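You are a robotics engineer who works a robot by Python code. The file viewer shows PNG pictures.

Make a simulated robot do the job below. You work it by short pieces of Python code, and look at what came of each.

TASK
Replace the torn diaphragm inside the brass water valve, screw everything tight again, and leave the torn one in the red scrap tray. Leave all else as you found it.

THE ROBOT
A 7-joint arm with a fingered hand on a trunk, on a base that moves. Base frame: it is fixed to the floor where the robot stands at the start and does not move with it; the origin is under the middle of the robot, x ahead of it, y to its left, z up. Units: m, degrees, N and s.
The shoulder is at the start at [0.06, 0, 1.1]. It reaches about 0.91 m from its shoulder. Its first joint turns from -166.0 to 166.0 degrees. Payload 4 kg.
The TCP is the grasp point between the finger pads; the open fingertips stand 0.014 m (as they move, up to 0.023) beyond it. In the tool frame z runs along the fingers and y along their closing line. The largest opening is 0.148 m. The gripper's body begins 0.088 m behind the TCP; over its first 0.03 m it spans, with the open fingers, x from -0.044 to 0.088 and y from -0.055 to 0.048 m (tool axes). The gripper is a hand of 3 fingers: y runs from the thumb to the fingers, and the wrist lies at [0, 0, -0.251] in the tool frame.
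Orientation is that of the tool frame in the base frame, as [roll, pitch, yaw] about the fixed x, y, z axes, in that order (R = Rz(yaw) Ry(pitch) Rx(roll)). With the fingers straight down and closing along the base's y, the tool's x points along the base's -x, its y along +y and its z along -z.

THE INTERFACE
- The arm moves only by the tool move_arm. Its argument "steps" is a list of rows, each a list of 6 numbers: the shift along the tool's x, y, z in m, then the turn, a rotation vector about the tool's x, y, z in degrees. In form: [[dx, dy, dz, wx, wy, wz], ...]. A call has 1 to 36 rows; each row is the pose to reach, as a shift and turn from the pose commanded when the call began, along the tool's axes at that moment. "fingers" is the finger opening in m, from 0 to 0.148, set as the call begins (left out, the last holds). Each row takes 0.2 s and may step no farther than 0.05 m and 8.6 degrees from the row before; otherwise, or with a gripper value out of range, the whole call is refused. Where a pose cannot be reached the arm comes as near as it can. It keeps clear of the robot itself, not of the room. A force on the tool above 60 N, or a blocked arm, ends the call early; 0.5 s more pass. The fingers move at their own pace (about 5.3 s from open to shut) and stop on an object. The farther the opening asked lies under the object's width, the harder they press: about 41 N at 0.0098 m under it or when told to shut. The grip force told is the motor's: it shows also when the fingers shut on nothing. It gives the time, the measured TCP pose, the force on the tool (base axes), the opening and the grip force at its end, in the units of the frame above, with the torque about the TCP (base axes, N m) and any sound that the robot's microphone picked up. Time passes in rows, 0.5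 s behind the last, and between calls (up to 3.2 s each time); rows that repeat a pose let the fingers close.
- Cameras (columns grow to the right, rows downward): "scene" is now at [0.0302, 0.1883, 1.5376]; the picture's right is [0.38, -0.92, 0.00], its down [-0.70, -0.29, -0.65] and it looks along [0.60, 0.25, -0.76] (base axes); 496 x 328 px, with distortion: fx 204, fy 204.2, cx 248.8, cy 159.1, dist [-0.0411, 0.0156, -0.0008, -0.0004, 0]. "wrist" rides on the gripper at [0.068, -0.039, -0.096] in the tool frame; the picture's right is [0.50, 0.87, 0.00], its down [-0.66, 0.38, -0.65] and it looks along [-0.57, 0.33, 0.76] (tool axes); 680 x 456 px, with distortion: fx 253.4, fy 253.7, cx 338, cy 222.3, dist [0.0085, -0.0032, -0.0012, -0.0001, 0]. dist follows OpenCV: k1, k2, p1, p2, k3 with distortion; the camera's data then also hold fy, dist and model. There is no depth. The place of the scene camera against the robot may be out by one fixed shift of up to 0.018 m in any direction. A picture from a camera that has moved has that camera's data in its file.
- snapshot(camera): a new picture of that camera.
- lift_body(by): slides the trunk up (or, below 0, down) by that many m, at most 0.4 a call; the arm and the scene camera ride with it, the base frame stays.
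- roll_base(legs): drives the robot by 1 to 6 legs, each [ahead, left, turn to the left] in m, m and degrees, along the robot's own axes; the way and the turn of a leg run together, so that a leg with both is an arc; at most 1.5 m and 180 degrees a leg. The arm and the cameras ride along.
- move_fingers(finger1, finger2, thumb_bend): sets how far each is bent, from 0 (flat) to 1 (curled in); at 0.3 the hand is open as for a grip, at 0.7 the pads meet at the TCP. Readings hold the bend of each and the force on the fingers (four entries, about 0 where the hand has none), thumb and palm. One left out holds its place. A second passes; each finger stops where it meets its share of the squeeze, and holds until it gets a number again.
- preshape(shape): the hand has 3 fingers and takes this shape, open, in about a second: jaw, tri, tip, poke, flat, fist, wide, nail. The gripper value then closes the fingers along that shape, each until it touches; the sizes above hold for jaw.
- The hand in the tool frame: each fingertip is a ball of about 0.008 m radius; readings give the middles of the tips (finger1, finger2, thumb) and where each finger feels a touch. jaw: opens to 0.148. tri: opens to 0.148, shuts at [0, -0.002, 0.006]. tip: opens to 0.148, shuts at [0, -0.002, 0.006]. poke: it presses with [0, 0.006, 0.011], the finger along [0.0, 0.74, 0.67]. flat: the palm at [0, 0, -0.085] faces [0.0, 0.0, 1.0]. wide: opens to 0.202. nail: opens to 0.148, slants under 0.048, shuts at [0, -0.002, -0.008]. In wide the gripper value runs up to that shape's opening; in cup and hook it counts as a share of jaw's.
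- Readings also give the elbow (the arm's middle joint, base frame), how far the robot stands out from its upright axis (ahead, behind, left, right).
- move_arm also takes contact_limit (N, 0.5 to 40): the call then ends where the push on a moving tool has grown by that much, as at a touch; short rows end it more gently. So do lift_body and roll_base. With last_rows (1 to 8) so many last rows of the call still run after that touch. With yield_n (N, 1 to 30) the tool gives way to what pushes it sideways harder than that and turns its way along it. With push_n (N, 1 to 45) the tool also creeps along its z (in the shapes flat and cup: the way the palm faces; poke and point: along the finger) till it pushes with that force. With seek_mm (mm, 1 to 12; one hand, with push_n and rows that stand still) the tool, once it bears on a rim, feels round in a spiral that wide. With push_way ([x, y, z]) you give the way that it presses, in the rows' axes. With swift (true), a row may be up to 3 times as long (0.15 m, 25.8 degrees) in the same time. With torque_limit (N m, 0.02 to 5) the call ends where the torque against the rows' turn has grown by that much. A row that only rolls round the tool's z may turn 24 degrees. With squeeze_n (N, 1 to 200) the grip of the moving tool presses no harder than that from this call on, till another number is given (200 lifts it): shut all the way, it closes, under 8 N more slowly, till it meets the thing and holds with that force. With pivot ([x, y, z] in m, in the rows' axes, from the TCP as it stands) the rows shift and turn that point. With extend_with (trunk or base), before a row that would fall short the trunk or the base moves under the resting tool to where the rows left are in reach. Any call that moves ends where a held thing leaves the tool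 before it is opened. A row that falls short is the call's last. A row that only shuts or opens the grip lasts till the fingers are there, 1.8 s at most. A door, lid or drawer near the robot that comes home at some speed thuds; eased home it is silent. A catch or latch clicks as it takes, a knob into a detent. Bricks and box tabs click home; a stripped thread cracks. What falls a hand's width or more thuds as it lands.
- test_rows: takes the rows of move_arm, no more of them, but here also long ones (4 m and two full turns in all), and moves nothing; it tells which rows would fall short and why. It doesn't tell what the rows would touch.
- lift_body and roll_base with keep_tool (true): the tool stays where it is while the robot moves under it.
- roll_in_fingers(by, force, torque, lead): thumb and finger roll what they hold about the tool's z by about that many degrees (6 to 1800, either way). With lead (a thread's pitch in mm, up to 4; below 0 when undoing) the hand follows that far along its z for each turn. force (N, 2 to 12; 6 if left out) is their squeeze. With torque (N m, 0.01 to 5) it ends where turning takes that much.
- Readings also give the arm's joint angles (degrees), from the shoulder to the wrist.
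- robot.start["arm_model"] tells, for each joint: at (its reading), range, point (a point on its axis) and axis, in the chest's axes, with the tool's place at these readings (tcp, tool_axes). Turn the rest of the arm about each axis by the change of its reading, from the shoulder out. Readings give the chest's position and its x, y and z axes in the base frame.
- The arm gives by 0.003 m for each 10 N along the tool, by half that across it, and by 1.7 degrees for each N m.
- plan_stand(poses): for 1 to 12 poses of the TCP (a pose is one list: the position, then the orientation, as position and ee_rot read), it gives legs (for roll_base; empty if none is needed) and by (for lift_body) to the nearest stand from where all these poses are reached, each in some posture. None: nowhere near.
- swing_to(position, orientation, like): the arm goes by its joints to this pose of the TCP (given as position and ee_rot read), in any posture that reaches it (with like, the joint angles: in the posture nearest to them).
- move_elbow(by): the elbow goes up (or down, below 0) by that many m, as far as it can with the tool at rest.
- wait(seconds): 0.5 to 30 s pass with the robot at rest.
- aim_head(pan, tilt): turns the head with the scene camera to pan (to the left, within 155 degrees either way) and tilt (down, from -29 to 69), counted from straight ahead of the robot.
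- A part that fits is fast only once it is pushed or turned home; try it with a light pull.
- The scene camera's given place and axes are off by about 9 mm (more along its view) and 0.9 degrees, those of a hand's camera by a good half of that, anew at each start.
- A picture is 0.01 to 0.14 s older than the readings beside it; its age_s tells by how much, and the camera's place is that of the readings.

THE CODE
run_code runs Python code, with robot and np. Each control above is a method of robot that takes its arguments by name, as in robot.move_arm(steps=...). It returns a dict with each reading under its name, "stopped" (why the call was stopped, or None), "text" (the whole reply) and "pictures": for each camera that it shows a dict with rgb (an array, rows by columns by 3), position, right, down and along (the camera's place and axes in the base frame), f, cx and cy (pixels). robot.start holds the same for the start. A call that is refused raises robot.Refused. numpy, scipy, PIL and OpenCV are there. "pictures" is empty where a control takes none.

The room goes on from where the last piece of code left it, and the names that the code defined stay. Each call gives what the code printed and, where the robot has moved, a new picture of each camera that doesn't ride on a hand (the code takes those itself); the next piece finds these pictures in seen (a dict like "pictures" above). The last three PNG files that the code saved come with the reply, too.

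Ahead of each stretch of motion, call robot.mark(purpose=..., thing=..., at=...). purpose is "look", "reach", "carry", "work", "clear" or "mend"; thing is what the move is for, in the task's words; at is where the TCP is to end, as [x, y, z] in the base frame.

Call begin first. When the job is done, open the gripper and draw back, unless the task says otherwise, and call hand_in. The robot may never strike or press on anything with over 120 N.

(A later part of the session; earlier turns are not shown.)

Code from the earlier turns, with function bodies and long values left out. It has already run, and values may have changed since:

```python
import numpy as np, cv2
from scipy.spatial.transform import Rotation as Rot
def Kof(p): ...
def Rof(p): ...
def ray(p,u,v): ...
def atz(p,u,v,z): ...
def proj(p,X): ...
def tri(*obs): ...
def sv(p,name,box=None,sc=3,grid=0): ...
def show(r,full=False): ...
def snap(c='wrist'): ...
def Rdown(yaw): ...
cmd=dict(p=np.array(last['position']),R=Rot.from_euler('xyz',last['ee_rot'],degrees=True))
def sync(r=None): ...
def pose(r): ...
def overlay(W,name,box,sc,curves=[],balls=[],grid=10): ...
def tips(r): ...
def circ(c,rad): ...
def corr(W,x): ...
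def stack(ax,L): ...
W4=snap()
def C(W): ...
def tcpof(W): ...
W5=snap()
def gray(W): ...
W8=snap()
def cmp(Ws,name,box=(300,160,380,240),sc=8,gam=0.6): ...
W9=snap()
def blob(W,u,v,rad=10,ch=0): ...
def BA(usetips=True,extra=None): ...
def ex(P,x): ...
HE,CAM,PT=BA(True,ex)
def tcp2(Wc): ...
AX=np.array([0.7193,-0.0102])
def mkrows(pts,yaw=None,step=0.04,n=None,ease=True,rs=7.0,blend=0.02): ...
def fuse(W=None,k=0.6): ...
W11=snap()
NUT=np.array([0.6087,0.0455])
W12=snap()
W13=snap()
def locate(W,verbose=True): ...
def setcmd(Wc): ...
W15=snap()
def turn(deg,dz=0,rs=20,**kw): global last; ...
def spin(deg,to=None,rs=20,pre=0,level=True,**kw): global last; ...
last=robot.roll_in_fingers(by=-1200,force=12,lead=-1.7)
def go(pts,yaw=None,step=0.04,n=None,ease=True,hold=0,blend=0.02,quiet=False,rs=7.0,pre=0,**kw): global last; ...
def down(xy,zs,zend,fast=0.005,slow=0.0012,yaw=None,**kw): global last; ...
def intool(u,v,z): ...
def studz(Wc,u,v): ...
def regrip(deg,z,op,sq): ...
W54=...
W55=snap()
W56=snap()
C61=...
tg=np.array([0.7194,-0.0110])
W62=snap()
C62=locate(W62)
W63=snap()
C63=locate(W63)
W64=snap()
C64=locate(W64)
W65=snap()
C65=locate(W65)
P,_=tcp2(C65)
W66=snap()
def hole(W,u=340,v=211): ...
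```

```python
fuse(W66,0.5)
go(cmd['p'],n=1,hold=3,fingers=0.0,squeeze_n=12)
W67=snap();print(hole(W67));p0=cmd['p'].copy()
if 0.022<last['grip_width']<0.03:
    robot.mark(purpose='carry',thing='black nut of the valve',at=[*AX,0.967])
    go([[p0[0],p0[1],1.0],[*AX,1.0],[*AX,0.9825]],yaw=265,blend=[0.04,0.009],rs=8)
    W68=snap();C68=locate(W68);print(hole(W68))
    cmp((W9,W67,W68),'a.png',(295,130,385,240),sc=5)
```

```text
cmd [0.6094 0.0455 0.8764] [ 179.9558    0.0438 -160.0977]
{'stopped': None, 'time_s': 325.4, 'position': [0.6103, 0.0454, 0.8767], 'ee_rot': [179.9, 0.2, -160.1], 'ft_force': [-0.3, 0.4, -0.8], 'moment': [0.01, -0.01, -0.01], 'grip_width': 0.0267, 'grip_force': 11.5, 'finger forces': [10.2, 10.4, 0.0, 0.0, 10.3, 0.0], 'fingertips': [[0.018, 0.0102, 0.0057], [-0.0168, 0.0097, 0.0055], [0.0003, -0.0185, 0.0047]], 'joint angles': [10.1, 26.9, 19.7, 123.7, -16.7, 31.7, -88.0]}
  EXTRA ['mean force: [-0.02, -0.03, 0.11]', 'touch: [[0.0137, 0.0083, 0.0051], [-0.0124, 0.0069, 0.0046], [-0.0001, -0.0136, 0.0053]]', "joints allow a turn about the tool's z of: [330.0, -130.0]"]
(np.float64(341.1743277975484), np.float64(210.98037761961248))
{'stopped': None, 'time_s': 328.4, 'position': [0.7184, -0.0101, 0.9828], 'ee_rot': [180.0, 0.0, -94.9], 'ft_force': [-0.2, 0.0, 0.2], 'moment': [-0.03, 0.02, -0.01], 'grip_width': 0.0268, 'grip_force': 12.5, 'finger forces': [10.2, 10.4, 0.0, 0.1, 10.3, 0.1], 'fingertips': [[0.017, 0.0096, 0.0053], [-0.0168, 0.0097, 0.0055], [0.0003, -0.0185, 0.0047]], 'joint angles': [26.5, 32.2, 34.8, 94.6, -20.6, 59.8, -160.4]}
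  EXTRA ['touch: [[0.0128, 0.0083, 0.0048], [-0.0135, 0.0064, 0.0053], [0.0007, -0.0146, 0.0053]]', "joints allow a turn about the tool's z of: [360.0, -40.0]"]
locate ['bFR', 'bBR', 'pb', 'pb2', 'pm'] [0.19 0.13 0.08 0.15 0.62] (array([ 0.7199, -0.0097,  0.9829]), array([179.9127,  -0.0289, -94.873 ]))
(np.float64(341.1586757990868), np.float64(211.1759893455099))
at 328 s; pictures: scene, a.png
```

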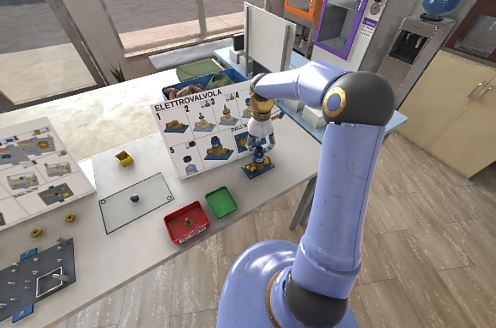

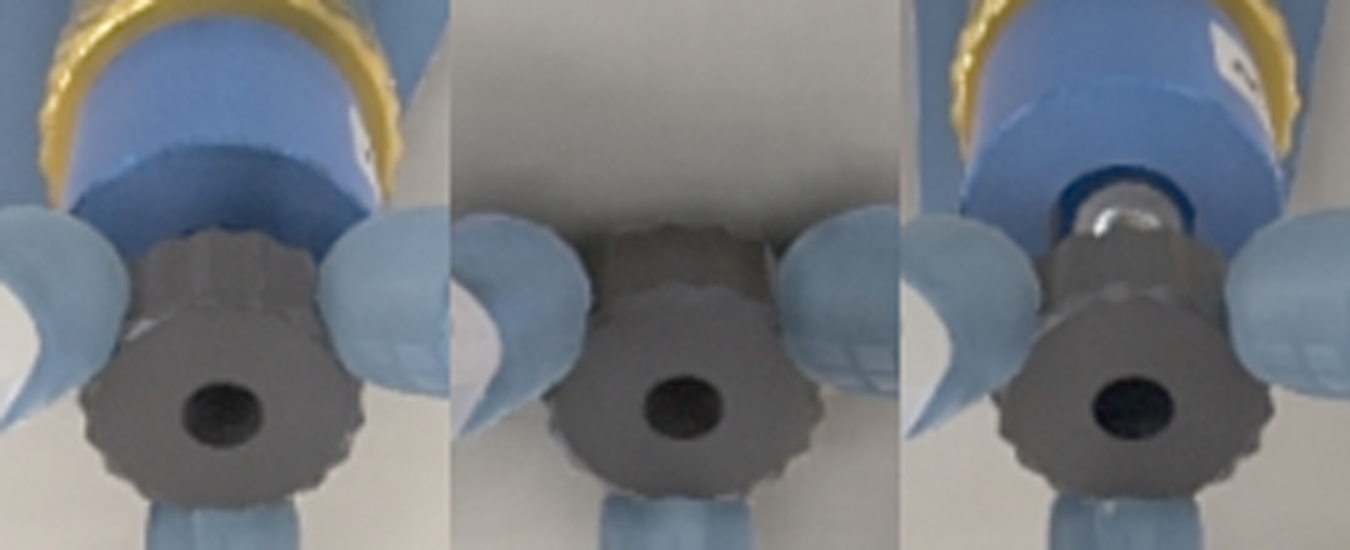

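```python
OFF=intool(341.16,211.18,0.0028);print(OFF);OFF[2]=0
setcmd(C68)
tg=AX-Rdown(265).apply(OFF)[:2];print(tg)
down(tg,0.9795,0.963,fast=0.0017,slow=0.0011,contact_limit=3)
W69=snap();C69=locate(W69)
cmp((W8,W69),'a.png')
g=gray(W69);print(np.round(g[198:232,339:343].mean(1)).astype(int))
```

```text
[-0.0001  0.001   0.0028]
[ 0.7203 -0.0104]
{'stopped': "stopped in row 15: the force on the tool changed by as much as was asked; the commanded pose now lies on the row's line, as far along as the tool got", 'time_s': 332.0, 'position': [0.7195, -0.0099, 0.9677], 'ee_rot': [180.0, 0.0, -95.0], 'ft_force': [0.8, -0.8, -0.5], 'moment': [0.0, -0.01, 0.01], 'grip_width': 0.027, 'grip_force': 12.1, 'finger forces': [10.7, 10.3, 0.0, 0.0, 10.7, 0.1], 'fingertips': [[0.0178, 0.0098, 0.0055], [-0.0168, 0.0097, 0.0055], [0.0003, -0.0185, 0.0047]], 'joint angles': [26.1, 33.4, 34.2, 95.7, -21.5, 57.6, -159.7]}
  EXTRA ['touch: [[0.0127, 0.008, 0.0047], [-0.0128, 0.0071, 0.0052], [-0.0002, -0.0131, 0.0045]]', "joints allow a turn about the tool's z of: [360.0, -40.0]", "stopped in row 15: the force on the tool changed by as much as was asked; the commanded pose now lies on the row's line, as far along as the tool got"]
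locate ['bFR', 'bBR', 'pb', 'pb2'] [0.09 0.23 0.09 0.17] (array([ 0.72  , -0.0102,  0.9667]), array([-179.8461,   -0.0297,  -94.9961]))
[48 48 48 47 47 47 53 74 72 69 68 66 64 57 26 10 11 12 12 24 41 42 41 42
 40 41 39 38 36 35 36 52 60 59]
at 332 s; pictures: scene, a.png
```

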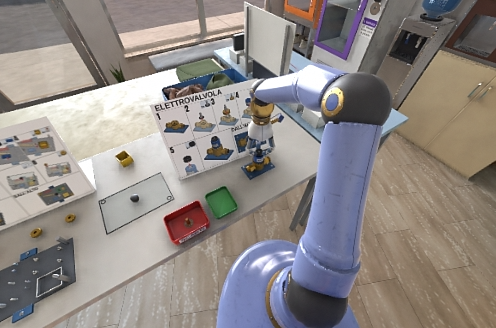

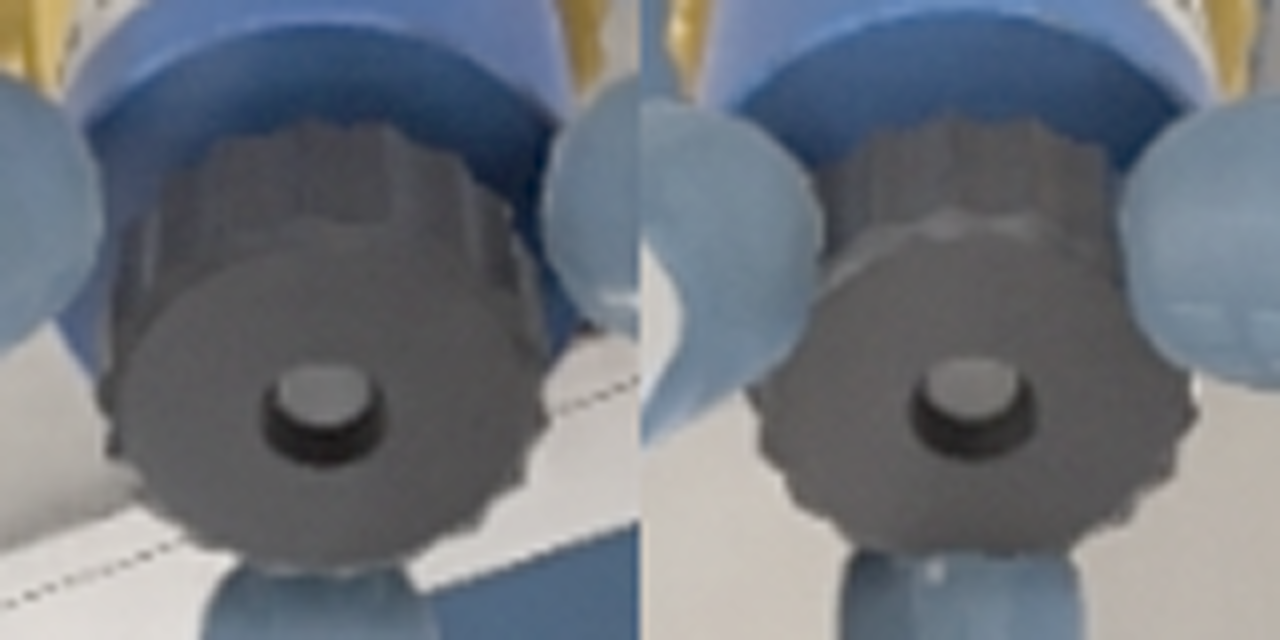

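```python
robot.mark(purpose='work',thing='black nut of the valve',at=[*AX,0.9637])
def prof(W):print(np.round(gray(W)[198:224,338:343].mean(1)).astype(int))
setcmd(C69)
spin(320,[*AX,0.9667-0.0012],rs=17,torque_limit=0.18)
W70=snap();C70=locate(W70);prof(W69);prof(W70)
cmp((W69,W70),'a.png')
```

```text
{'stopped': None, 'time_s': 336.7, 'position': [0.7185, -0.0096, 0.9674], 'ee_rot': [179.8, -0.1, -55.0], 'ft_force': [-1.2, -0.4, -2.0], 'moment': [0.0, 0.03, 0.04], 'grip_width': 0.0267, 'grip_force': 12.0, 'finger forces': [10.4, 9.4, 0.0, 0.0, 10.4, 0.0], 'fingertips': [[0.0178, 0.0098, 0.0055], [-0.0168, 0.0097, 0.0055], [0.0003, -0.0185, 0.0047]], 'joint angles': [-24.6, 33.8, -35.4, 95.8, 22.3, 57.6, 126.6]}
  EXTRA ['touch: [[0.0131, 0.0076, 0.005], [-0.0129, 0.0072, 0.0047], [0.0002, -0.0134, 0.0052]]', "joints allow a turn about the tool's z of: [70.0, -360.0]"]
locate ['bFR', 'bBL', 'bBR', 'pb'] [0.23 0.31 0.29 0.13] (array([ 0.72  , -0.0095,  0.9659]), array([-179.9201,   -0.1709,  -55.0525]))
[48 48 48 48 48 47 53 72 72 69 67 66 64 53 23 10 11 11 11 25 41 42 42 42
 41 41]
[ 50  51  52  51  50  49  65 109 109 106 104 102 101 103  97  34  15  17
  19  37  49  50  50  50  49  48]
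at 337 s; pictures: scene, a.png
```

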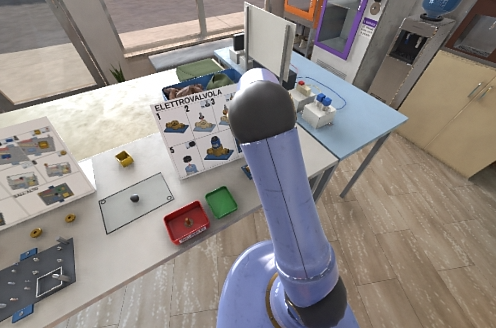

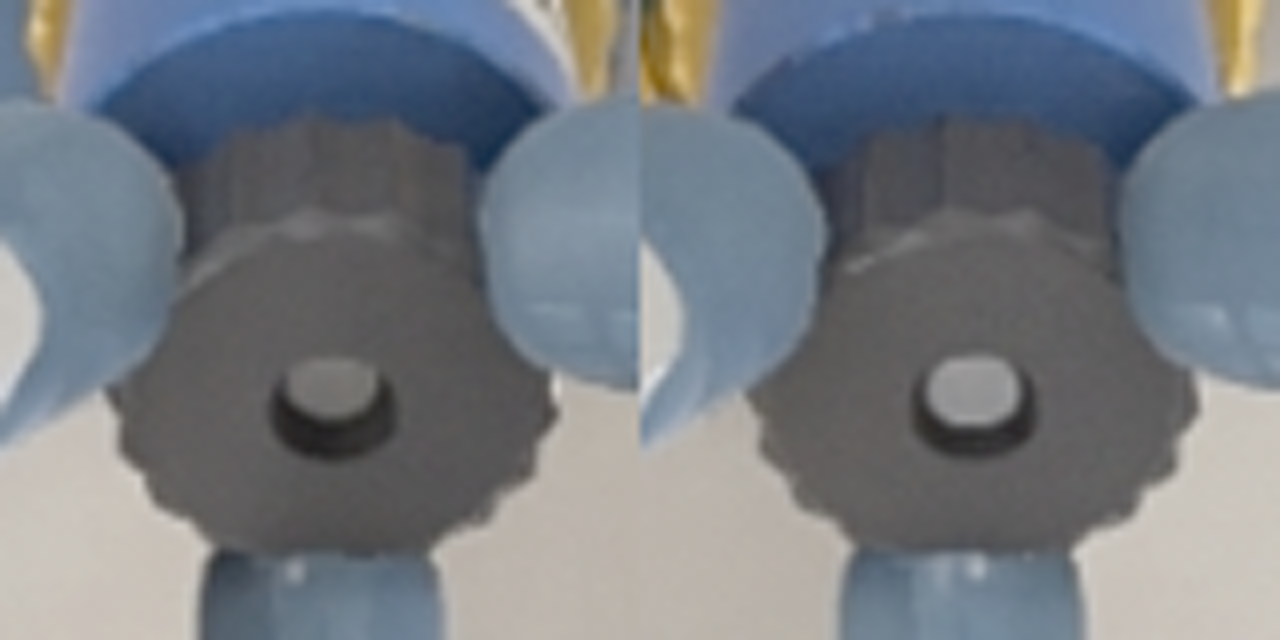

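```python
def regrip(deg,z,op,sq):
    spin(-deg,[*AX,z],pre=2,fingers=op,rs=23)
    W=snap();Cc=locate(W);P,e=tcp2(Cc);cmd['p']=(cmd['p']+P)/2;cmd['R']=Rot.from_euler('xyz',e,degrees=True)
    go([*AX,z],n=1,hold=2,fingers=0.0,squeeze_n=sq)
setcmd(C70)
regrip(320,0.9655,0.038,12)
spin(320,[*AX,0.9646],rs=20,torque_limit=0.18)
W71=snap();C71=locate(W71);prof(W71);Ws=[W71]
if not last['stopped']:
    setcmd(C71)
    regrip(320,0.9648,0.038,12)
    spin(320,[*AX,0.9639],rs=18,torque_limit=0.18)
    W72=snap();C72=locate(W72);prof(W72);Ws.append(W72)
    if not last['stopped']:
        setcmd(C72)
        regrip(315,0.9642,0.038,18)
        W73=snap();C73=locate(W73);prof(W73);Ws.append(W73)
cmp(Ws,'a.png',sc=6)
```

```text
{'stopped': None, 'time_s': 341.6, 'position': [0.7191, -0.0113, 0.9669], 'ee_rot': [-180.0, 0.0, -94.5], 'ft_force': [0.4, 0.1, -0.4], 'moment': [0.0, -0.03, 0.01], 'grip_width': 0.0368, 'grip_force': 0.2, 'finger forces': [0.0, 0.1, 0.1, 0.0, 0.0, 0.0], 'fingertips': [[0.0233, 0.0132, 0.0064], [-0.0229, 0.013, 0.0056], [-0.0003, -0.0258, 0.0061]], 'joint angles': [26.2, 33.3, 34.3, 95.9, -21.6, 57.6, -160.0]}
  EXTRA ["joints allow a turn about the tool's z of: [360.0, -40.0]"]
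locate ['bFR', 'bBR', 'pb'] [0.06 0.05 0.12] (array([ 0.7191, -0.0106,  0.9664]), array([-179.9303,   -0.1307,  -94.7187]))
{'stopped': None, 'time_s': 343.2, 'position': [0.7187, -0.0104, 0.966], 'ee_rot': [-180.0, 0.0, -94.5], 'ft_force': [1.2, 0.0, 0.5], 'moment': [0.0, -0.04, 0.04], 'grip_width': 0.0266, 'grip_force': 12.3, 'finger forces': [9.9, 9.6, 0.2, 0.0, 11.5, 0.0], 'fingertips': [[0.0178, 0.0095, 0.0046], [-0.0172, 0.0097, 0.005], [0.0002, -0.0204, 0.0062]], 'joint angles': [26.2, 33.4, 34.2, 96.0, -21.7, 57.3, -159.8]}
  EXTRA ['mean force: [1.43, 0.16, 0.13]', 'touch: [[0.0133, 0.0087, 0.0043], [-0.0132, 0.0067, 0.005], [0.0006, -0.0154, 0.0066]]', "joints allow a turn about the tool's z of: [360.0, -40.0]"]
{'stopped': None, 'time_s': 347.4, 'position': [0.7178, -0.0113, 0.9653], 'ee_rot': [-179.6, 0.0, -54.9], 'ft_force': [2.3, -0.4, -0.4], 'moment': [0.05, -0.04, 0.05], 'grip_width': 0.0254, 'grip_force': 12.0, 'finger forces': [10.1, 10.1, 0.0, 0.0, 12.9, 0.0], 'fingertips': [[0.0178, 0.0095, 0.0046], [-0.0169, 0.0087, 0.0047], [0.0002, -0.0204, 0.0062]], 'joint angles': [-24.6, 33.5, -35.5, 96.4, 22.7, 57.1, 126.1]}
  EXTRA ['touch: [[0.013, 0.0079, 0.0051], [-0.0131, 0.0058, 0.0049], [0.0007, -0.0154, 0.0065]]', "joints allow a turn about the tool's z of: [70.0, -360.0]"]
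locate ['bFR', 'bBL', 'bBR', 'pb'] [0.23 0.27 0.29 0.28] (array([ 0.7193, -0.0102,  0.9643]), array([-179.6895,    0.0052,  -55.0593]))
[ 44  44  45  45  45  44  40  66 125 123 121 121 120 121 122 126  81  23
  14  32  44  44  42  43  42  42]
{'stopped': None, 'time_s': 352.2, 'position': [0.7195, -0.0105, 0.9649], 'ee_rot': [-179.9, 0.0, -94.6], 'ft_force': [-0.2, 0.0, -0.2], 'moment': [0.02, 0.0, 0.01], 'grip_width': 0.0375, 'grip_force': 0.1, 'finger forces': [0.1, 0.0, 0.1, 0.1, 0.0, 0.0], 'fingertips': [[0.0227, 0.0138, 0.0059], [-0.0237, 0.013, 0.0055], [0.0008, -0.0269, 0.0065]], 'joint angles': [26.4, 33.4, 34.4, 96.1, -21.8, 57.2, -159.8]}
  EXTRA ["joints allow a turn about the tool's z of: [360.0, -40.0]"]
locate ['bFR', 'bBR', 'pb', 'pb2', 'pm'] [0.09 0.02 0.04 0.11 0.11] (array([ 0.719 , -0.0102,  0.9653]), array([-179.8333,   -0.1606,  -94.7288]))
{'stopped': None, 'time_s': 353.8, 'position': [0.7197, -0.0105, 0.9647], 'ee_rot': [-179.9, 0.1, -94.8], 'ft_force': [1.2, 0.2, -0.1], 'moment': [0.0, -0.03, -0.04], 'grip_width': 0.027, 'grip_force': 12.2, 'finger forces': [9.9, 10.1, 0.0, 0.0, 11.1, 0.1], 'fingertips': [[0.0166, 0.0101, 0.0048], [-0.0171, 0.0095, 0.0057], [-0.0005, -0.0203, 0.005]], 'joint angles': [26.4, 33.5, 34.4, 96.1, -21.8, 57.1, -159.6]}
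  EXTRA ['mean force: [0.81, -0.15, 0.12]', 'touch: [[0.0127, 0.0068, 0.0046], [-0.0123, 0.0079, 0.0049], [-0.0014, -0.0152, 0.0045]]', "joints allow a turn about the tool's z of: [360.0, -40.0]"]
{'stopped': None, 'time_s': 358.4, 'position': [0.7197, -0.0103, 0.9649], 'ee_rot': [-180.0, 0.0, -55.0], 'ft_force': [-0.1, 3.2, 0.4], 'moment': [0.02, 0.03, 0.02], 'grip_width': 0.0264, 'grip_force': 11.7, 'finger forces': [9.4, 11.0, 0.0, 0.0, 10.0, 0.0], 'fingertips': [[0.0171, 0.011, 0.0055], [-0.0159, 0.0121, 0.0048], [0.0003, -0.0183, 0.0051]], 'joint angles': [-24.5, 34.0, -35.5, 95.9, 22.7, 57.4, 126.2]}
  EXTRA ['touch: [[0.0134, 0.0086, 0.0049], [-0.0125, 0.0104, 0.005], [-0.0014, -0.014, 0.005]]', "joints allow a turn about the tool's z of: [70.0, -360.0]"]
locate ['bFR', 'bBL', 'bBR', 'pb'] [0.41 0.33 0.32 0.26] (array([ 0.72  , -0.0095,  0.9638]), array([-179.9062,   -0.0797,  -54.9314]))
[ 40  41  41  40  40  38  50  80  76 108 121 120 119 118 119 121 125 101
  34  24  40  40  40  40  40  39]
{'stopped': None, 'time_s': 363.0, 'position': [0.7187, -0.0104, 0.9649], 'ee_rot': [-179.9, 0.0, -99.6], 'ft_force': [0.1, 0.4, -0.2], 'moment': [0.0, 0.0, -0.01], 'grip_width': 0.0375, 'grip_force': 0.1, 'finger forces': [0.0, 0.1, 0.0, 0.0, 0.0, 0.0], 'fingertips': [[0.0237, 0.0138, 0.0044], [-0.0233, 0.0141, 0.0061], [-0.0002, -0.0272, 0.006]], 'joint angles': [25.6, 33.1, 33.1, 96.3, -20.9, 56.8, -155.6]}
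  EXTRA ["joints allow a turn about the tool's z of: [360.0, -50.0]"]
locate ['bFR', 'bBR', 'pb2', 'pm'] [0.04 0.3  0.05 0.3 ] (array([ 0.7187, -0.0116,  0.9649]), array([-179.8726,    0.055 ,  -99.6308]))
{'stopped': None, 'time_s': 365.0, 'position': [0.7193, -0.0104, 0.9659], 'ee_rot': [-179.9, 0.1, -99.9], 'ft_force': [-1.1, 0.7, 0.6], 'moment': [0.03, -0.03, 0.04], 'grip_width': 0.0274, 'grip_force': 12.6, 'finger forces': [9.8, 11.3, 0.0, 0.0, 9.5, 0.0], 'fingertips': [[0.0173, 0.0081, 0.005], [-0.0174, 0.0103, 0.0047], [0.0006, -0.021, 0.0046]], 'joint angles': [25.6, 33.1, 33.1, 96.4, -20.8, 56.7, -155.4]}
  EXTRA ['mean force: [-0.33, 0.68, 0.01]', 'touch: [[0.012, 0.0063, 0.0047], [-0.013, 0.0065, 0.0046], [0.0004, -0.0169, 0.0041]]', "joints allow a turn about the tool's z of: [360.0, -50.0]"]
locate ['bFR', 'bBR', 'pb', 'pb2', 'pm'] [0.08 0.08 0.08 0.28 0.32] (array([ 0.7186, -0.0106,  0.9641]), array([-179.8105,    0.0228,  -99.9458]))
[ 42  43  43  43  43  43  32  42  93 119 122 121 120 120 121 119  94  31
  25  39  40  39  39  38  37  36]
at 365 s; pictures: scene, a.png
```

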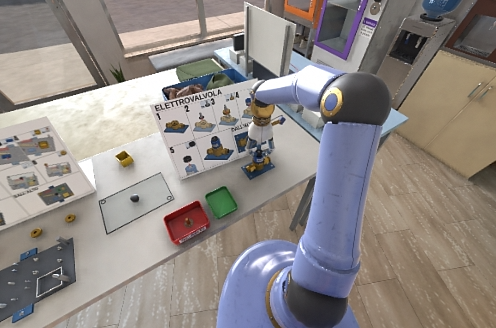

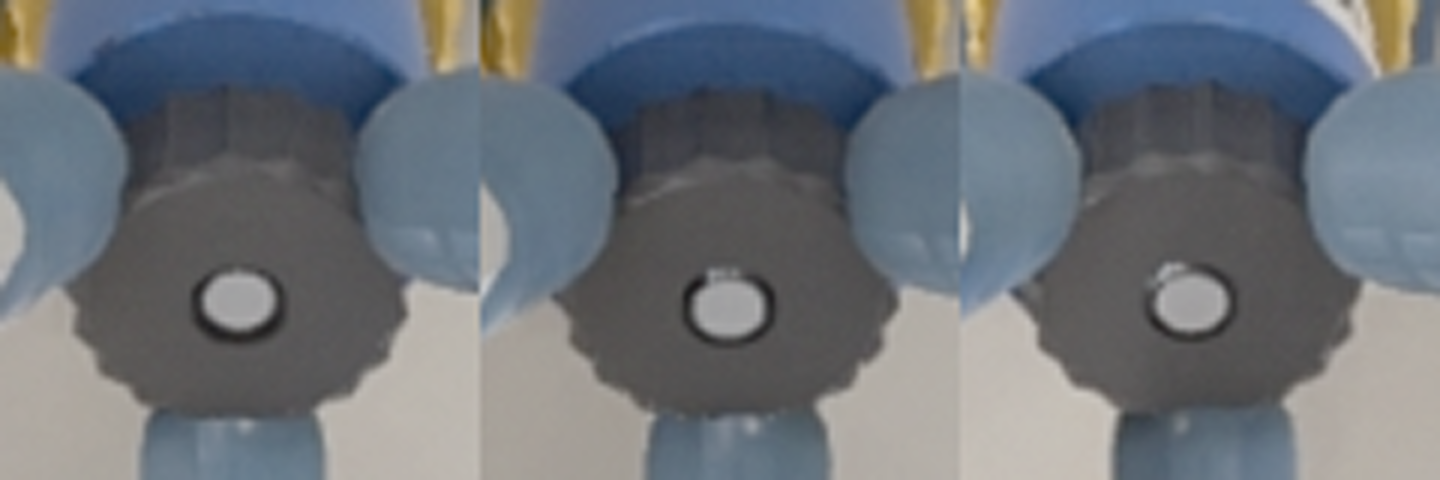

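```python
setcmd(C73)
d=cmd['R'].inv().apply(np.array([*AX,0.9637])-cmd['p'])
A=np.cumsum([8,13,14,14,13,11,8,5]+[3]*28)
last=robot.move_arm(steps=[[*(d*min(1,a/110)),0,0,float(a)] for a in A],torque_limit=0.2);show(last)
W74=snap();C74=locate(W74);prof(W5);prof(W74)
cmp((W5,W74),'a.png')
```

```text
{'stopped': 'stopped in row 36: the torque grew by the amount asked; the commanded pose is now the measured one', 'time_s': 374.0, 'position': [0.72, -0.0114, 0.9645], 'ee_rot': [179.7, -0.4, 93.7], 'ft_force': [-0.5, -0.6, -0.5], 'moment': [0.0, 0.0, 0.21], 'grip_width': 0.0277, 'grip_force': 18.6, 'finger forces': [15.7, 18.1, 0.0, 0.0, 16.0, 0.0], 'fingertips': [[0.0173, 0.0081, 0.005], [-0.0163, 0.0104, 0.004], [0.0006, -0.0198, 0.0053]], 'joint angles': [-0.9, 29.5, -3.1, 96.2, 2.3, 54.1, -6.8]}
  EXTRA ['touch: [[0.0132, 0.0083, 0.0052], [-0.0115, 0.0071, 0.005], [0.001, -0.015, 0.005]]', "joints allow a turn about the tool's z of: [220.0, -210.0]", 'stopped in row 36: the torque grew by the amount asked; the commanded pose is now the measured one']
locate ['bFL', 'bBL', 'pb', 'pb2', 'pb3'] [0.22 0.09 0.06 0.07 0.24] (array([ 0.7191, -0.0102,  0.9633]), array([179.711 ,  -0.3475,  93.645 ]))
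[ 36  36  36  37  37  38  38  58 100 103 103 103 103 105 107 112 104  32
  34  44  44  44  44  43  43  44]
[31 31 31 30 29 41 59 50 62 83 88 86 85 84 82 82 84 61 21 27 30 30 29 29
 29 28]
at 374 s; pictures: scene, a.png
```

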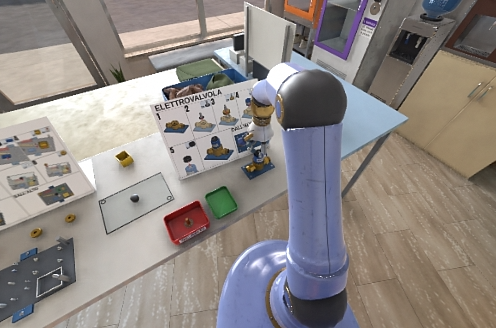

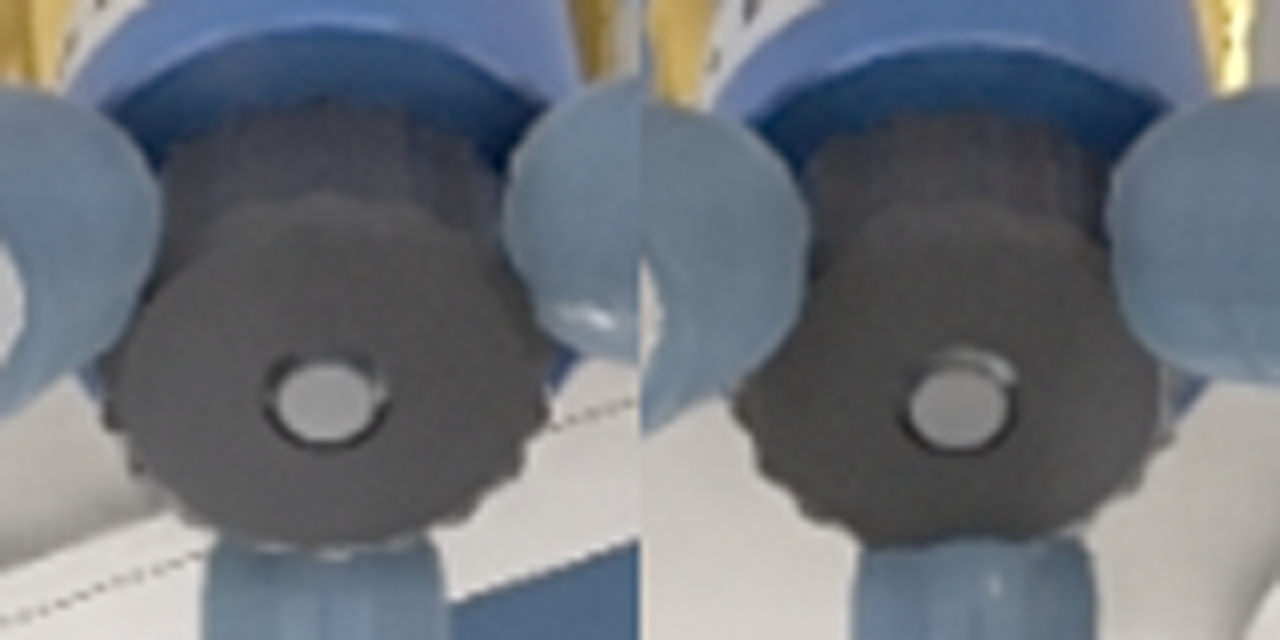

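```python
setcmd(C74)
turn(15,rs=1.5,torque_limit=0.11)
W75=snap();C75=locate(W75)
cmp((W73,W74,W75),'a.png',sc=6)
def unwrap(Wc,z,r0=0.011,r1=0.017,n=720):
    a=np.radians(np.arange(n)*360/n);rr=np.linspace(r0,r1,40)
    P=np.stack([AX[0]+rr[:,None]*np.cos(a),AX[1]+rr[:,None]*np.sin(a),np.full((40,n),z)],-1).reshape(-1,3)
    q=proj(Wc,P).reshape(40,n,2).astype(np.float32)
    return cv2.remap(Wc['rgb'],q[...,0],q[...,1],cv2.INTER_CUBIC)
U=np.vstack([unwrap(c,0.9595) for c in (CAM['W4'],CAM['W6'],C73,C74,C75)]);sv((255*(U/255.)**0.55).astype(np.uint8),'b.png',sc=2)
```

```text
{'stopped': None, 'time_s': 376.9, 'position': [0.7204, -0.0115, 0.9647], 'ee_rot': [179.8, -0.4, 79.1], 'ft_force': [3.1, -1.4, 0.3], 'moment': [0.01, 0.03, 0.26], 'grip_width': 0.0271, 'grip_force': 18.0, 'finger forces': [12.4, 18.9, 0.1, 0.0, 15.5, 0.0], 'fingertips': [[0.0163, 0.0108, 0.0057], [-0.015, 0.0118, 0.004], [-0.0001, -0.0205, 0.0048]], 'joint angles': [-3.3, 29.6, -6.3, 96.2, 4.1, 54.2, 6.3]}
  EXTRA ['touch: [[0.0116, 0.0081, 0.0052], [-0.0124, 0.0076, 0.0053], [-0.001, -0.0163, 0.0051]]', "joints allow a turn about the tool's z of: [210.0, -230.0]"]
locate ['bFL', 'bBL', 'pb', 'pb2'] [0.17 0.11 0.06 0.07] (array([ 0.7195, -0.0102,  0.9636]), array([179.8297,  -0.3332,  79.0524]))
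at 377 s; pictures: scene, a.png, b.png
```

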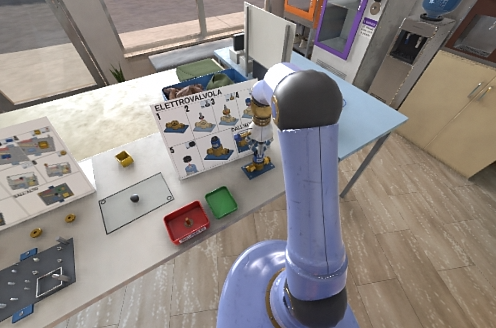

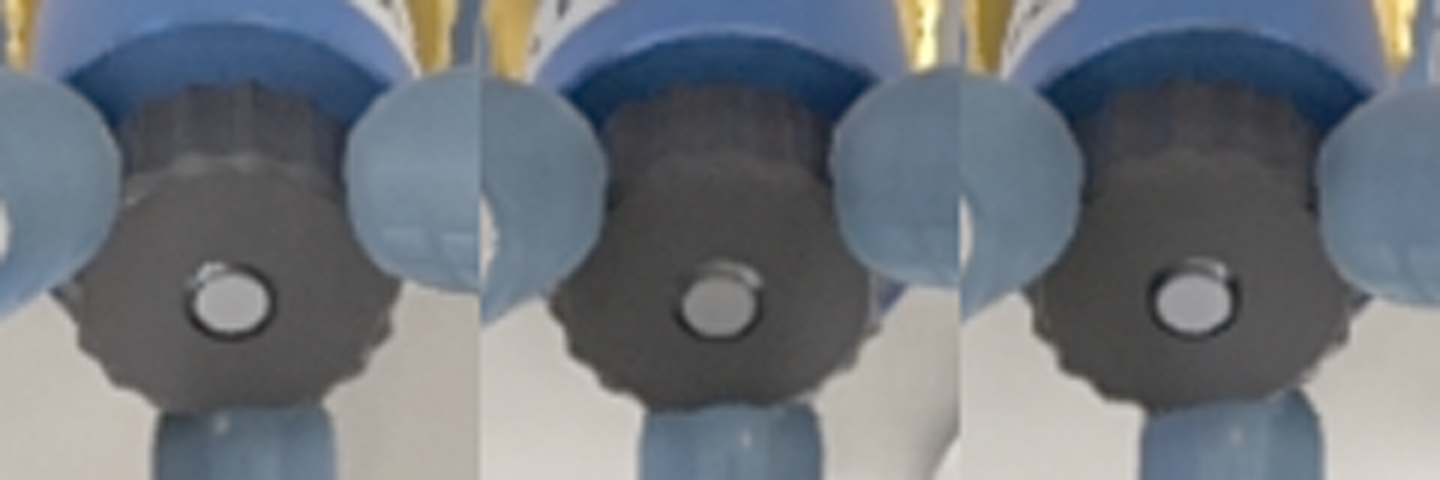

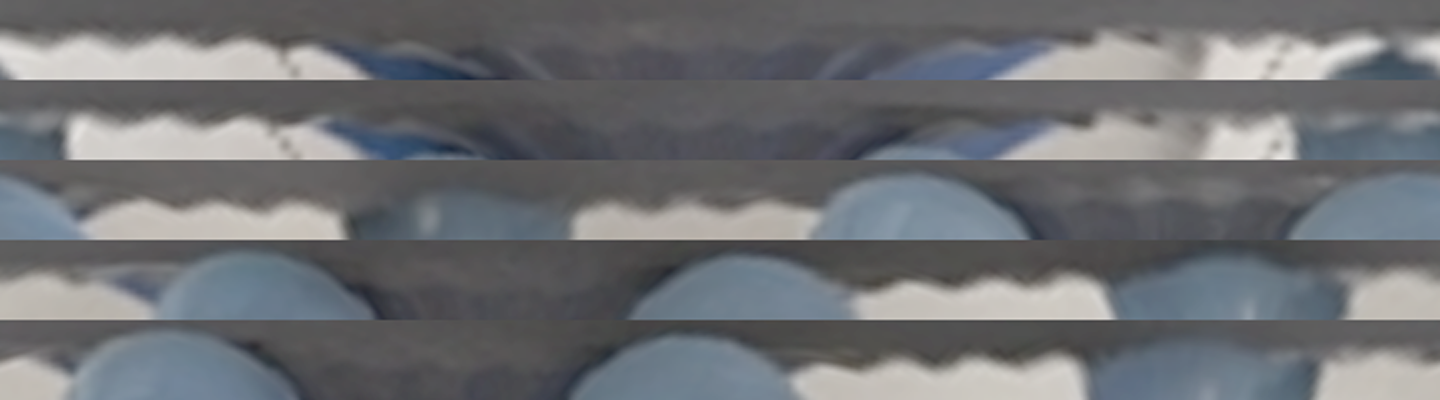

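```python
setcmd(C75)
last=robot.move_arm(steps=[[0,0,0,0,0,float(a)] for a in [0.3,0.8]+list(np.arange(2,14,1.3))],fingers=0.0,squeeze_n=28,torque_limit=0.11);show(last)
W76=snap();C76=locate(W76)
cmp((W74,W75,W76),'a.png',sc=6)
U=np.vstack([unwrap(c,0.9595) for c in (CAM['W4'],C74,C75,C76)]);sv((255*(U/255.)**0.55).astype(np.uint8),'b.png',sc=2)
```

```text
{'stopped': None, 'time_s': 381.0, 'position': [0.7181, -0.007, 0.9637], 'ee_rot': [-179.9, -0.4, 65.0], 'ft_force': [-4.1, 11.1, 1.6], 'moment': [0.01, 0.03, 0.09], 'grip_width': 0.0233, 'grip_force': 27.9, 'finger forces': [26.0, 26.9, 0.0, 0.0, 29.9, 0.1], 'fingertips': [[0.0148, 0.0123, 0.0047], [-0.0101, -0.0123, -0.0048], [0.0003, -0.0155, 0.0033]], 'joint angles': [-5.8, 29.6, -9.2, 96.4, 6.2, 54.4, 19.2]}
  EXTRA ['touch: [[0.0101, 0.0104, 0.0049], [-0.0077, -0.0122, 0.0023], [-0.0021, -0.012, 0.0022]]', "joints allow a turn about the tool's z of: [190.0, -240.0]"]
locate ['bFL', 'bBL', 'pb', 'pb4', 'pm'] [0.05 0.06 0.11 0.2  0.58] (array([ 0.7171, -0.005 ,  0.9638]), array([-179.8658,   -0.5463,   64.9225]))
at 381 s; pictures: scene, a.png, b.png
```

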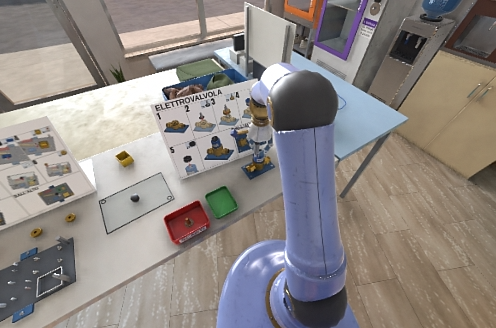

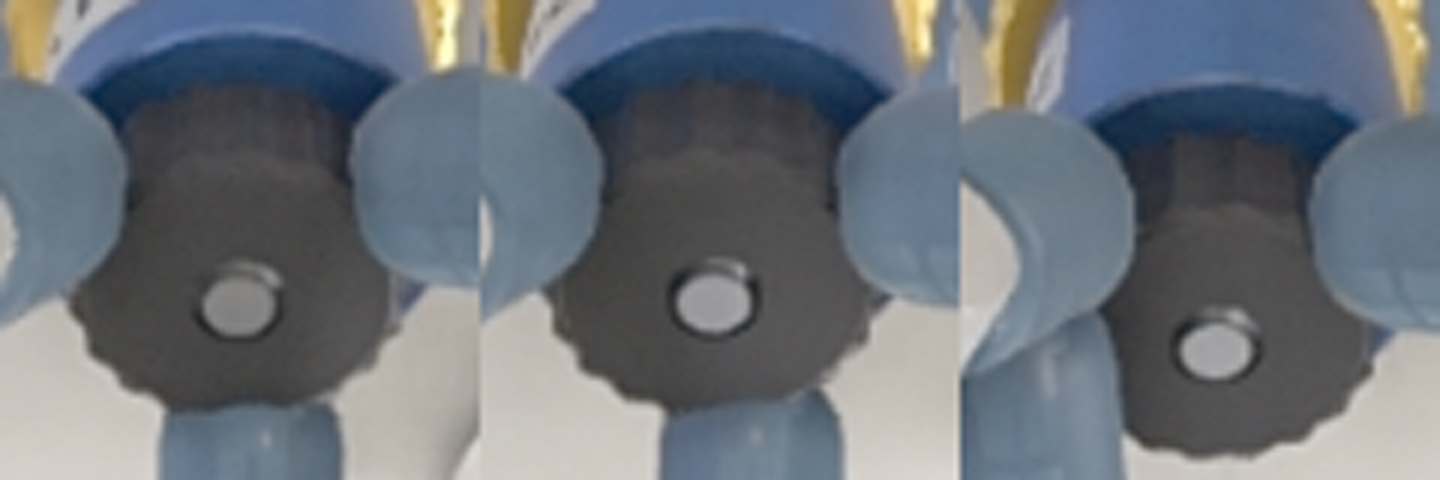

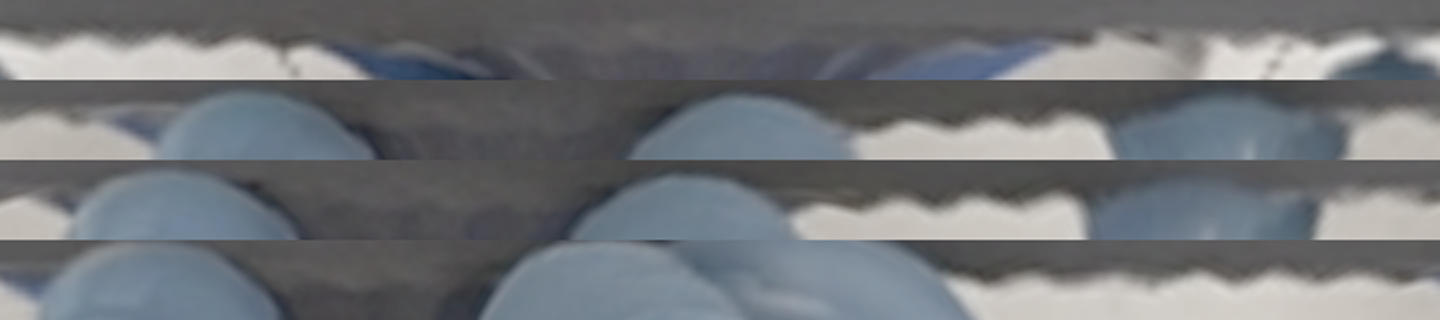

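```python
robot.mark(purpose='clear',thing='black nut of the valve',at=[*AX,0.9637])
last=robot.move_arm(steps=[[0]*6],fingers=0.055);show(last)
W77=snap();C77=locate(W77);prof(W4);prof(W77)
cmp((W4,W76,W77),'a.png',sc=6)
U=np.vstack([unwrap(c,0.9595) for c in (CAM['W3'],CAM['W4'],C74,C75,C76,C77)]);sv((255*(U/255.)**0.55).astype(np.uint8),'b.png',sc=2)
def phase(Wc,spans):
    u=unwrap(Wc,0.9595).astype(float).mean(2);a=np.arange(720)/2;m=np.zeros(720,bool);cols=[]
    for s0,s1 in spans:
        k=((a-s0)%360)<((s1-s0)%360);m|=k;x=((a-s0)%360)/60;cols+=[k*1.,k*x]
    lo=u[:4].mean(0);hi=u[-4:].mean(0);e=(1-np.clip((u-lo)/(hi-lo+1e-6),0,1)).sum(0)
    A=np.stack([np.cos(np.radians(18*a)),np.sin(np.radians(18*a))]+cols,1)
    c=np.linalg.lstsq(A[m],e[m],rcond=None)[0];return round(np.degrees(np.arctan2(c[1],c[0]))/18%20,1),round(np.hypot(c[0],c[1]),1)
print('orig',phase(CAM['W4'],[(5,65)]),phase(CAM['W6'],[(20,63)]),'W73',phase(C73,[(28,80),(148,198)]),'W74',phase(C74,[(218,270)]),'W75',phase(C75,[(205,268)]),'W76',phase(C76,[(248,350)]),'W77',phase(C77,[(210,255),(295,340)]))
```

```text
{'stopped': None, 'time_s': 383.5, 'position': [0.7175, -0.0037, 0.9642], 'ee_rot': [-179.7, -0.3, 65.2], 'ft_force': [-0.3, 0.2, -0.3], 'moment': [0.01, -0.02, 0.03], 'grip_width': 0.0557, 'grip_force': 0.1, 'finger forces': [0.0, 0.1, 0.0, 0.0, 0.0, 0.0], 'fingertips': [[0.0308, 0.0187, 0.0064], [-0.0317, 0.0183, 0.005], [0.0004, -0.0347, 0.0058]], 'joint angles': [-6.1, 29.5, -9.1, 96.5, 6.1, 54.6, 19.4]}
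  EXTRA ['mean force: [-0.62, 0.38, 0.53]', "joints allow a turn about the tool's z of: [190.0, -240.0]"]
locate ['bFL', 'bBL', 'bBR', 'pb'] [0.27 0.04 0.27 0.08] (array([ 0.7167, -0.0036,  0.9639]), array([-179.6524,   -0.4526,   65.1971]))
[ 40  40  41  40  42  41  34  32  56  97 112 113 114 115 115 117 109  70
  30  43  48  47  47  47  47  47]
[ 45  45  42  42  42  41  41  41  41  41  42  42  43  42  42  43  44  38
  55  92 112 119 122 122 116 104]
orig (np.float64(11.0), np.float64(2.2)) (np.float64(10.7), np.float64(2.3)) W73 (np.float64(3.1), np.float64(2.1)) W74 (np.float64(17.9), np.float64(2.2)) W75 (np.float64(14.2), np.float64(2.4)) W76 (np.float64(8.6), np.float64(2.0)) W77 (np.float64(9.0), np.float64(2.2))
at 384 s; pictures: scene, a.png, b.png
```

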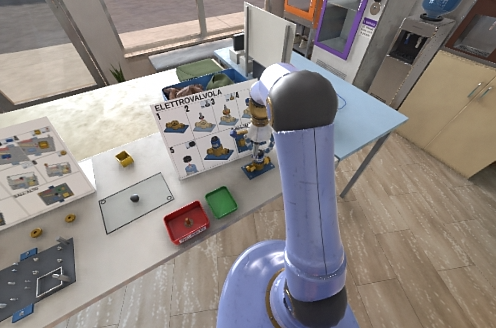

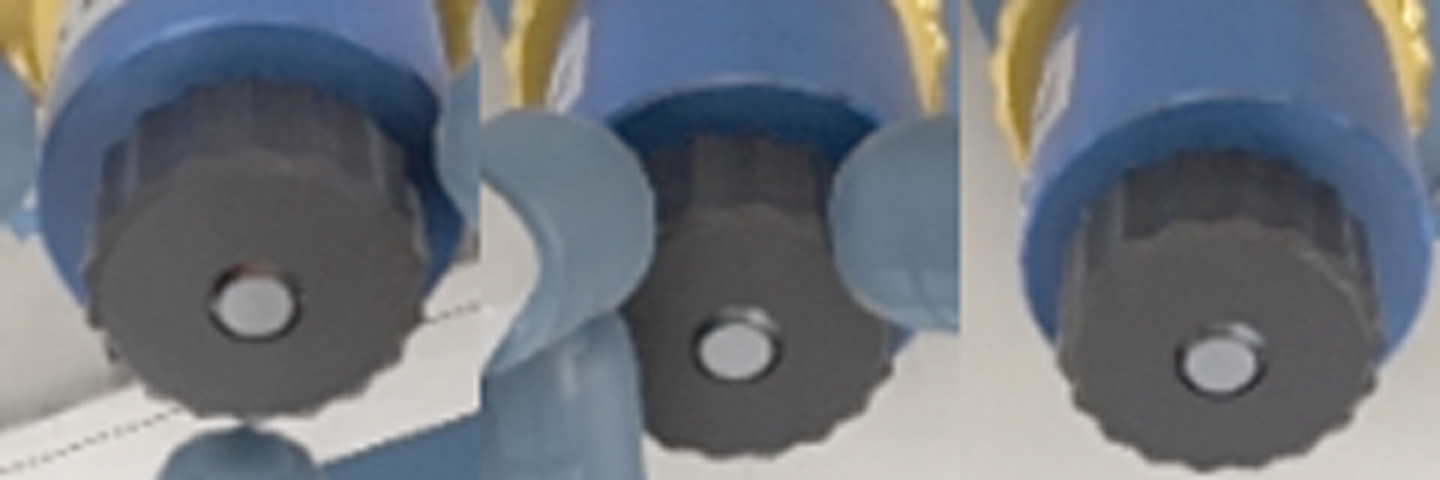

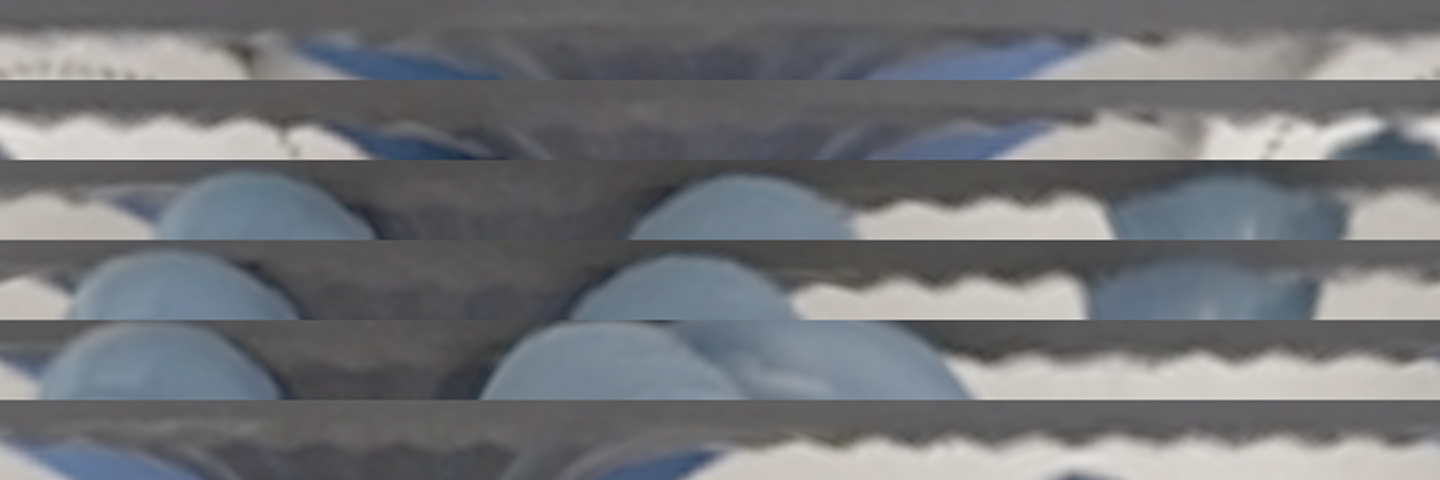

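```python
for n,c in dict(W6=CAM['W6'],W7=CAM['W7'],W8=CAM['W8'],W69=C69,W70=C70,W71=C71,W72=C72,W73=C73,W74=C74,W75=C75).items():
    yaw=tcp2(c)[1][2];h=(yaw-150)%360
    dz=dict(W7=.0007,W8=.0027,W69=.003,W70=.0021,W71=.0012,W72=.0003,W73=.0003).get(n,0)
    c2=dict(c);c2['position']=c['position']-[0,0,dz]
    print(n,round(yaw,1),phase(c2,[((h+36)%360,(h+75)%360)]),phase(c2,[((h-75)%360,(h-36)%360)]))
cmp((W69,W70,W71,W72),'a.png',sc=4)
sv(W77,'b.png',sc=2)
```

```text
W6 139.9 (np.float64(10.8), np.float64(2.3)) (np.float64(2.5), np.float64(1.5))
W7 140.4 (np.float64(19.3), np.float64(2.3)) (np.float64(0.4), np.float64(3.1))
W8 140.4 (np.float64(13.4), np.float64(2.3)) (np.float64(16.3), np.float64(3.1))
W69 -95.0 (np.float64(19.1), np.float64(2.5)) (np.float64(3.3), np.float64(2.2))
W70 -55.1 (np.float64(19.9), np.float64(2.6)) (np.float64(3.4), np.float64(2.4))
W71 -55.1 (np.float64(17.7), np.float64(2.2)) (np.float64(19.1), np.float64(2.6))
W72 -54.9 (np.float64(1.9), np.float64(2.3)) (np.float64(4.0), np.float64(2.3))
W73 -99.9 (np.float64(2.7), np.float64(2.4)) (np.float64(3.6), np.float64(2.2))
W74 93.6 (np.float64(0.7), np.float64(2.0)) (np.float64(18.0), np.float64(2.2))
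W75 79.1 (np.float64(8.9), np.float64(0.6)) (np.float64(14.2), np.float64(2.5))
at 384 s; pictures: a.png, b.png
```

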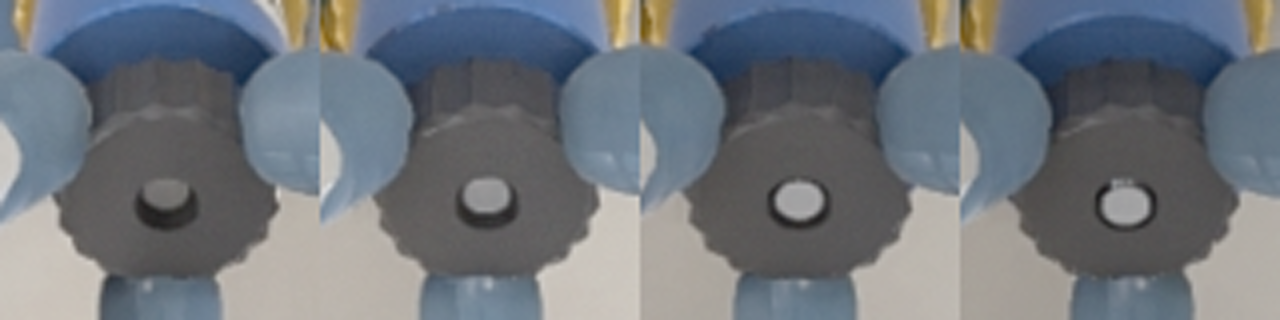

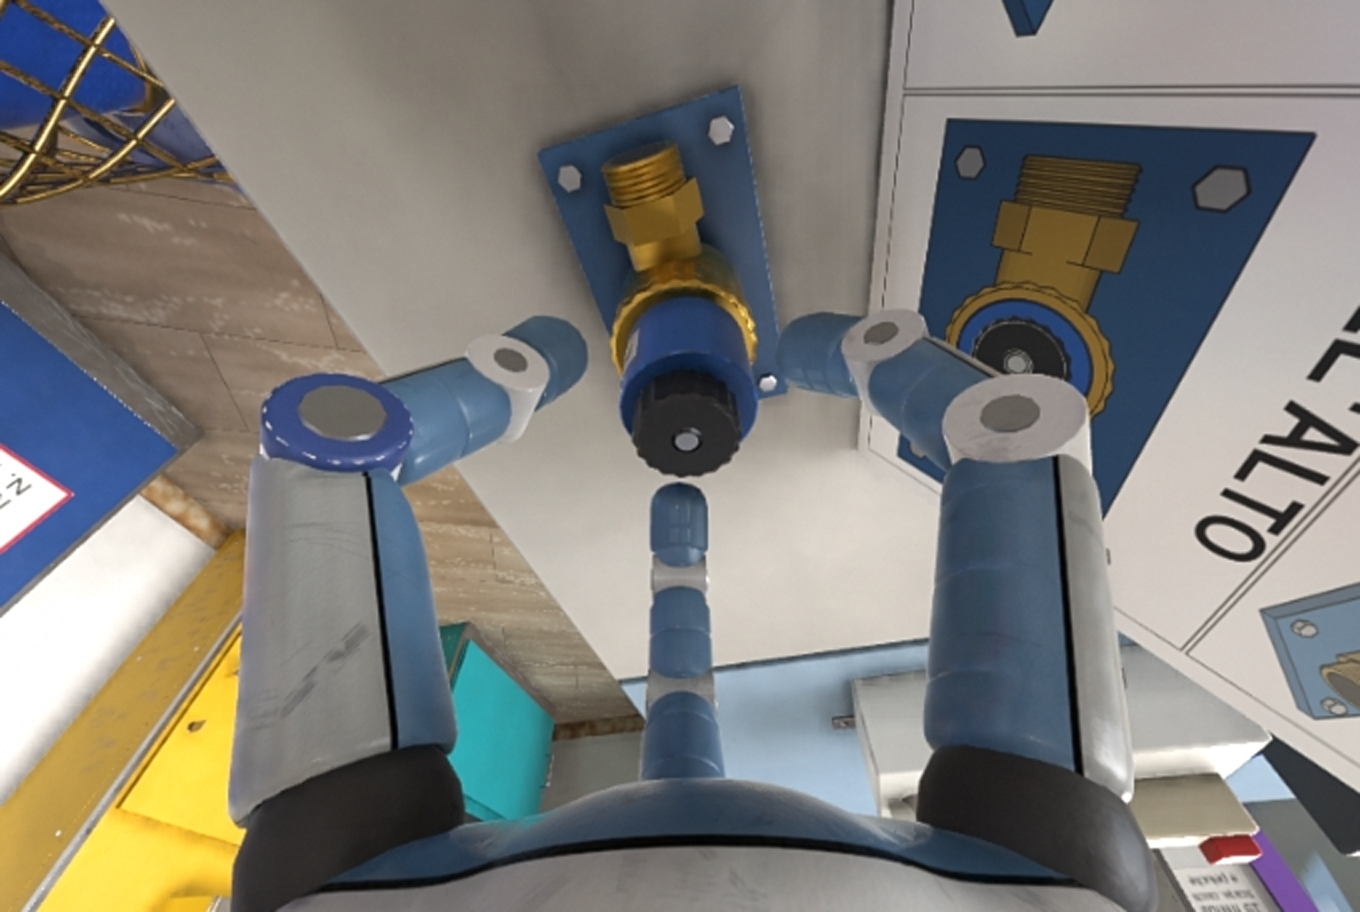

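```python
sv(np.vstack([W['rgb'][155:300,150:530] for W in (W73,W74,W75)]),'a.png',sc=3)
sv(np.vstack([W['rgb'][150:300,130:550] for W in (W54,W55,W56)]),'b.png',sc=3)
```

```text
at 384 s; pictures: a.png, b.png
```

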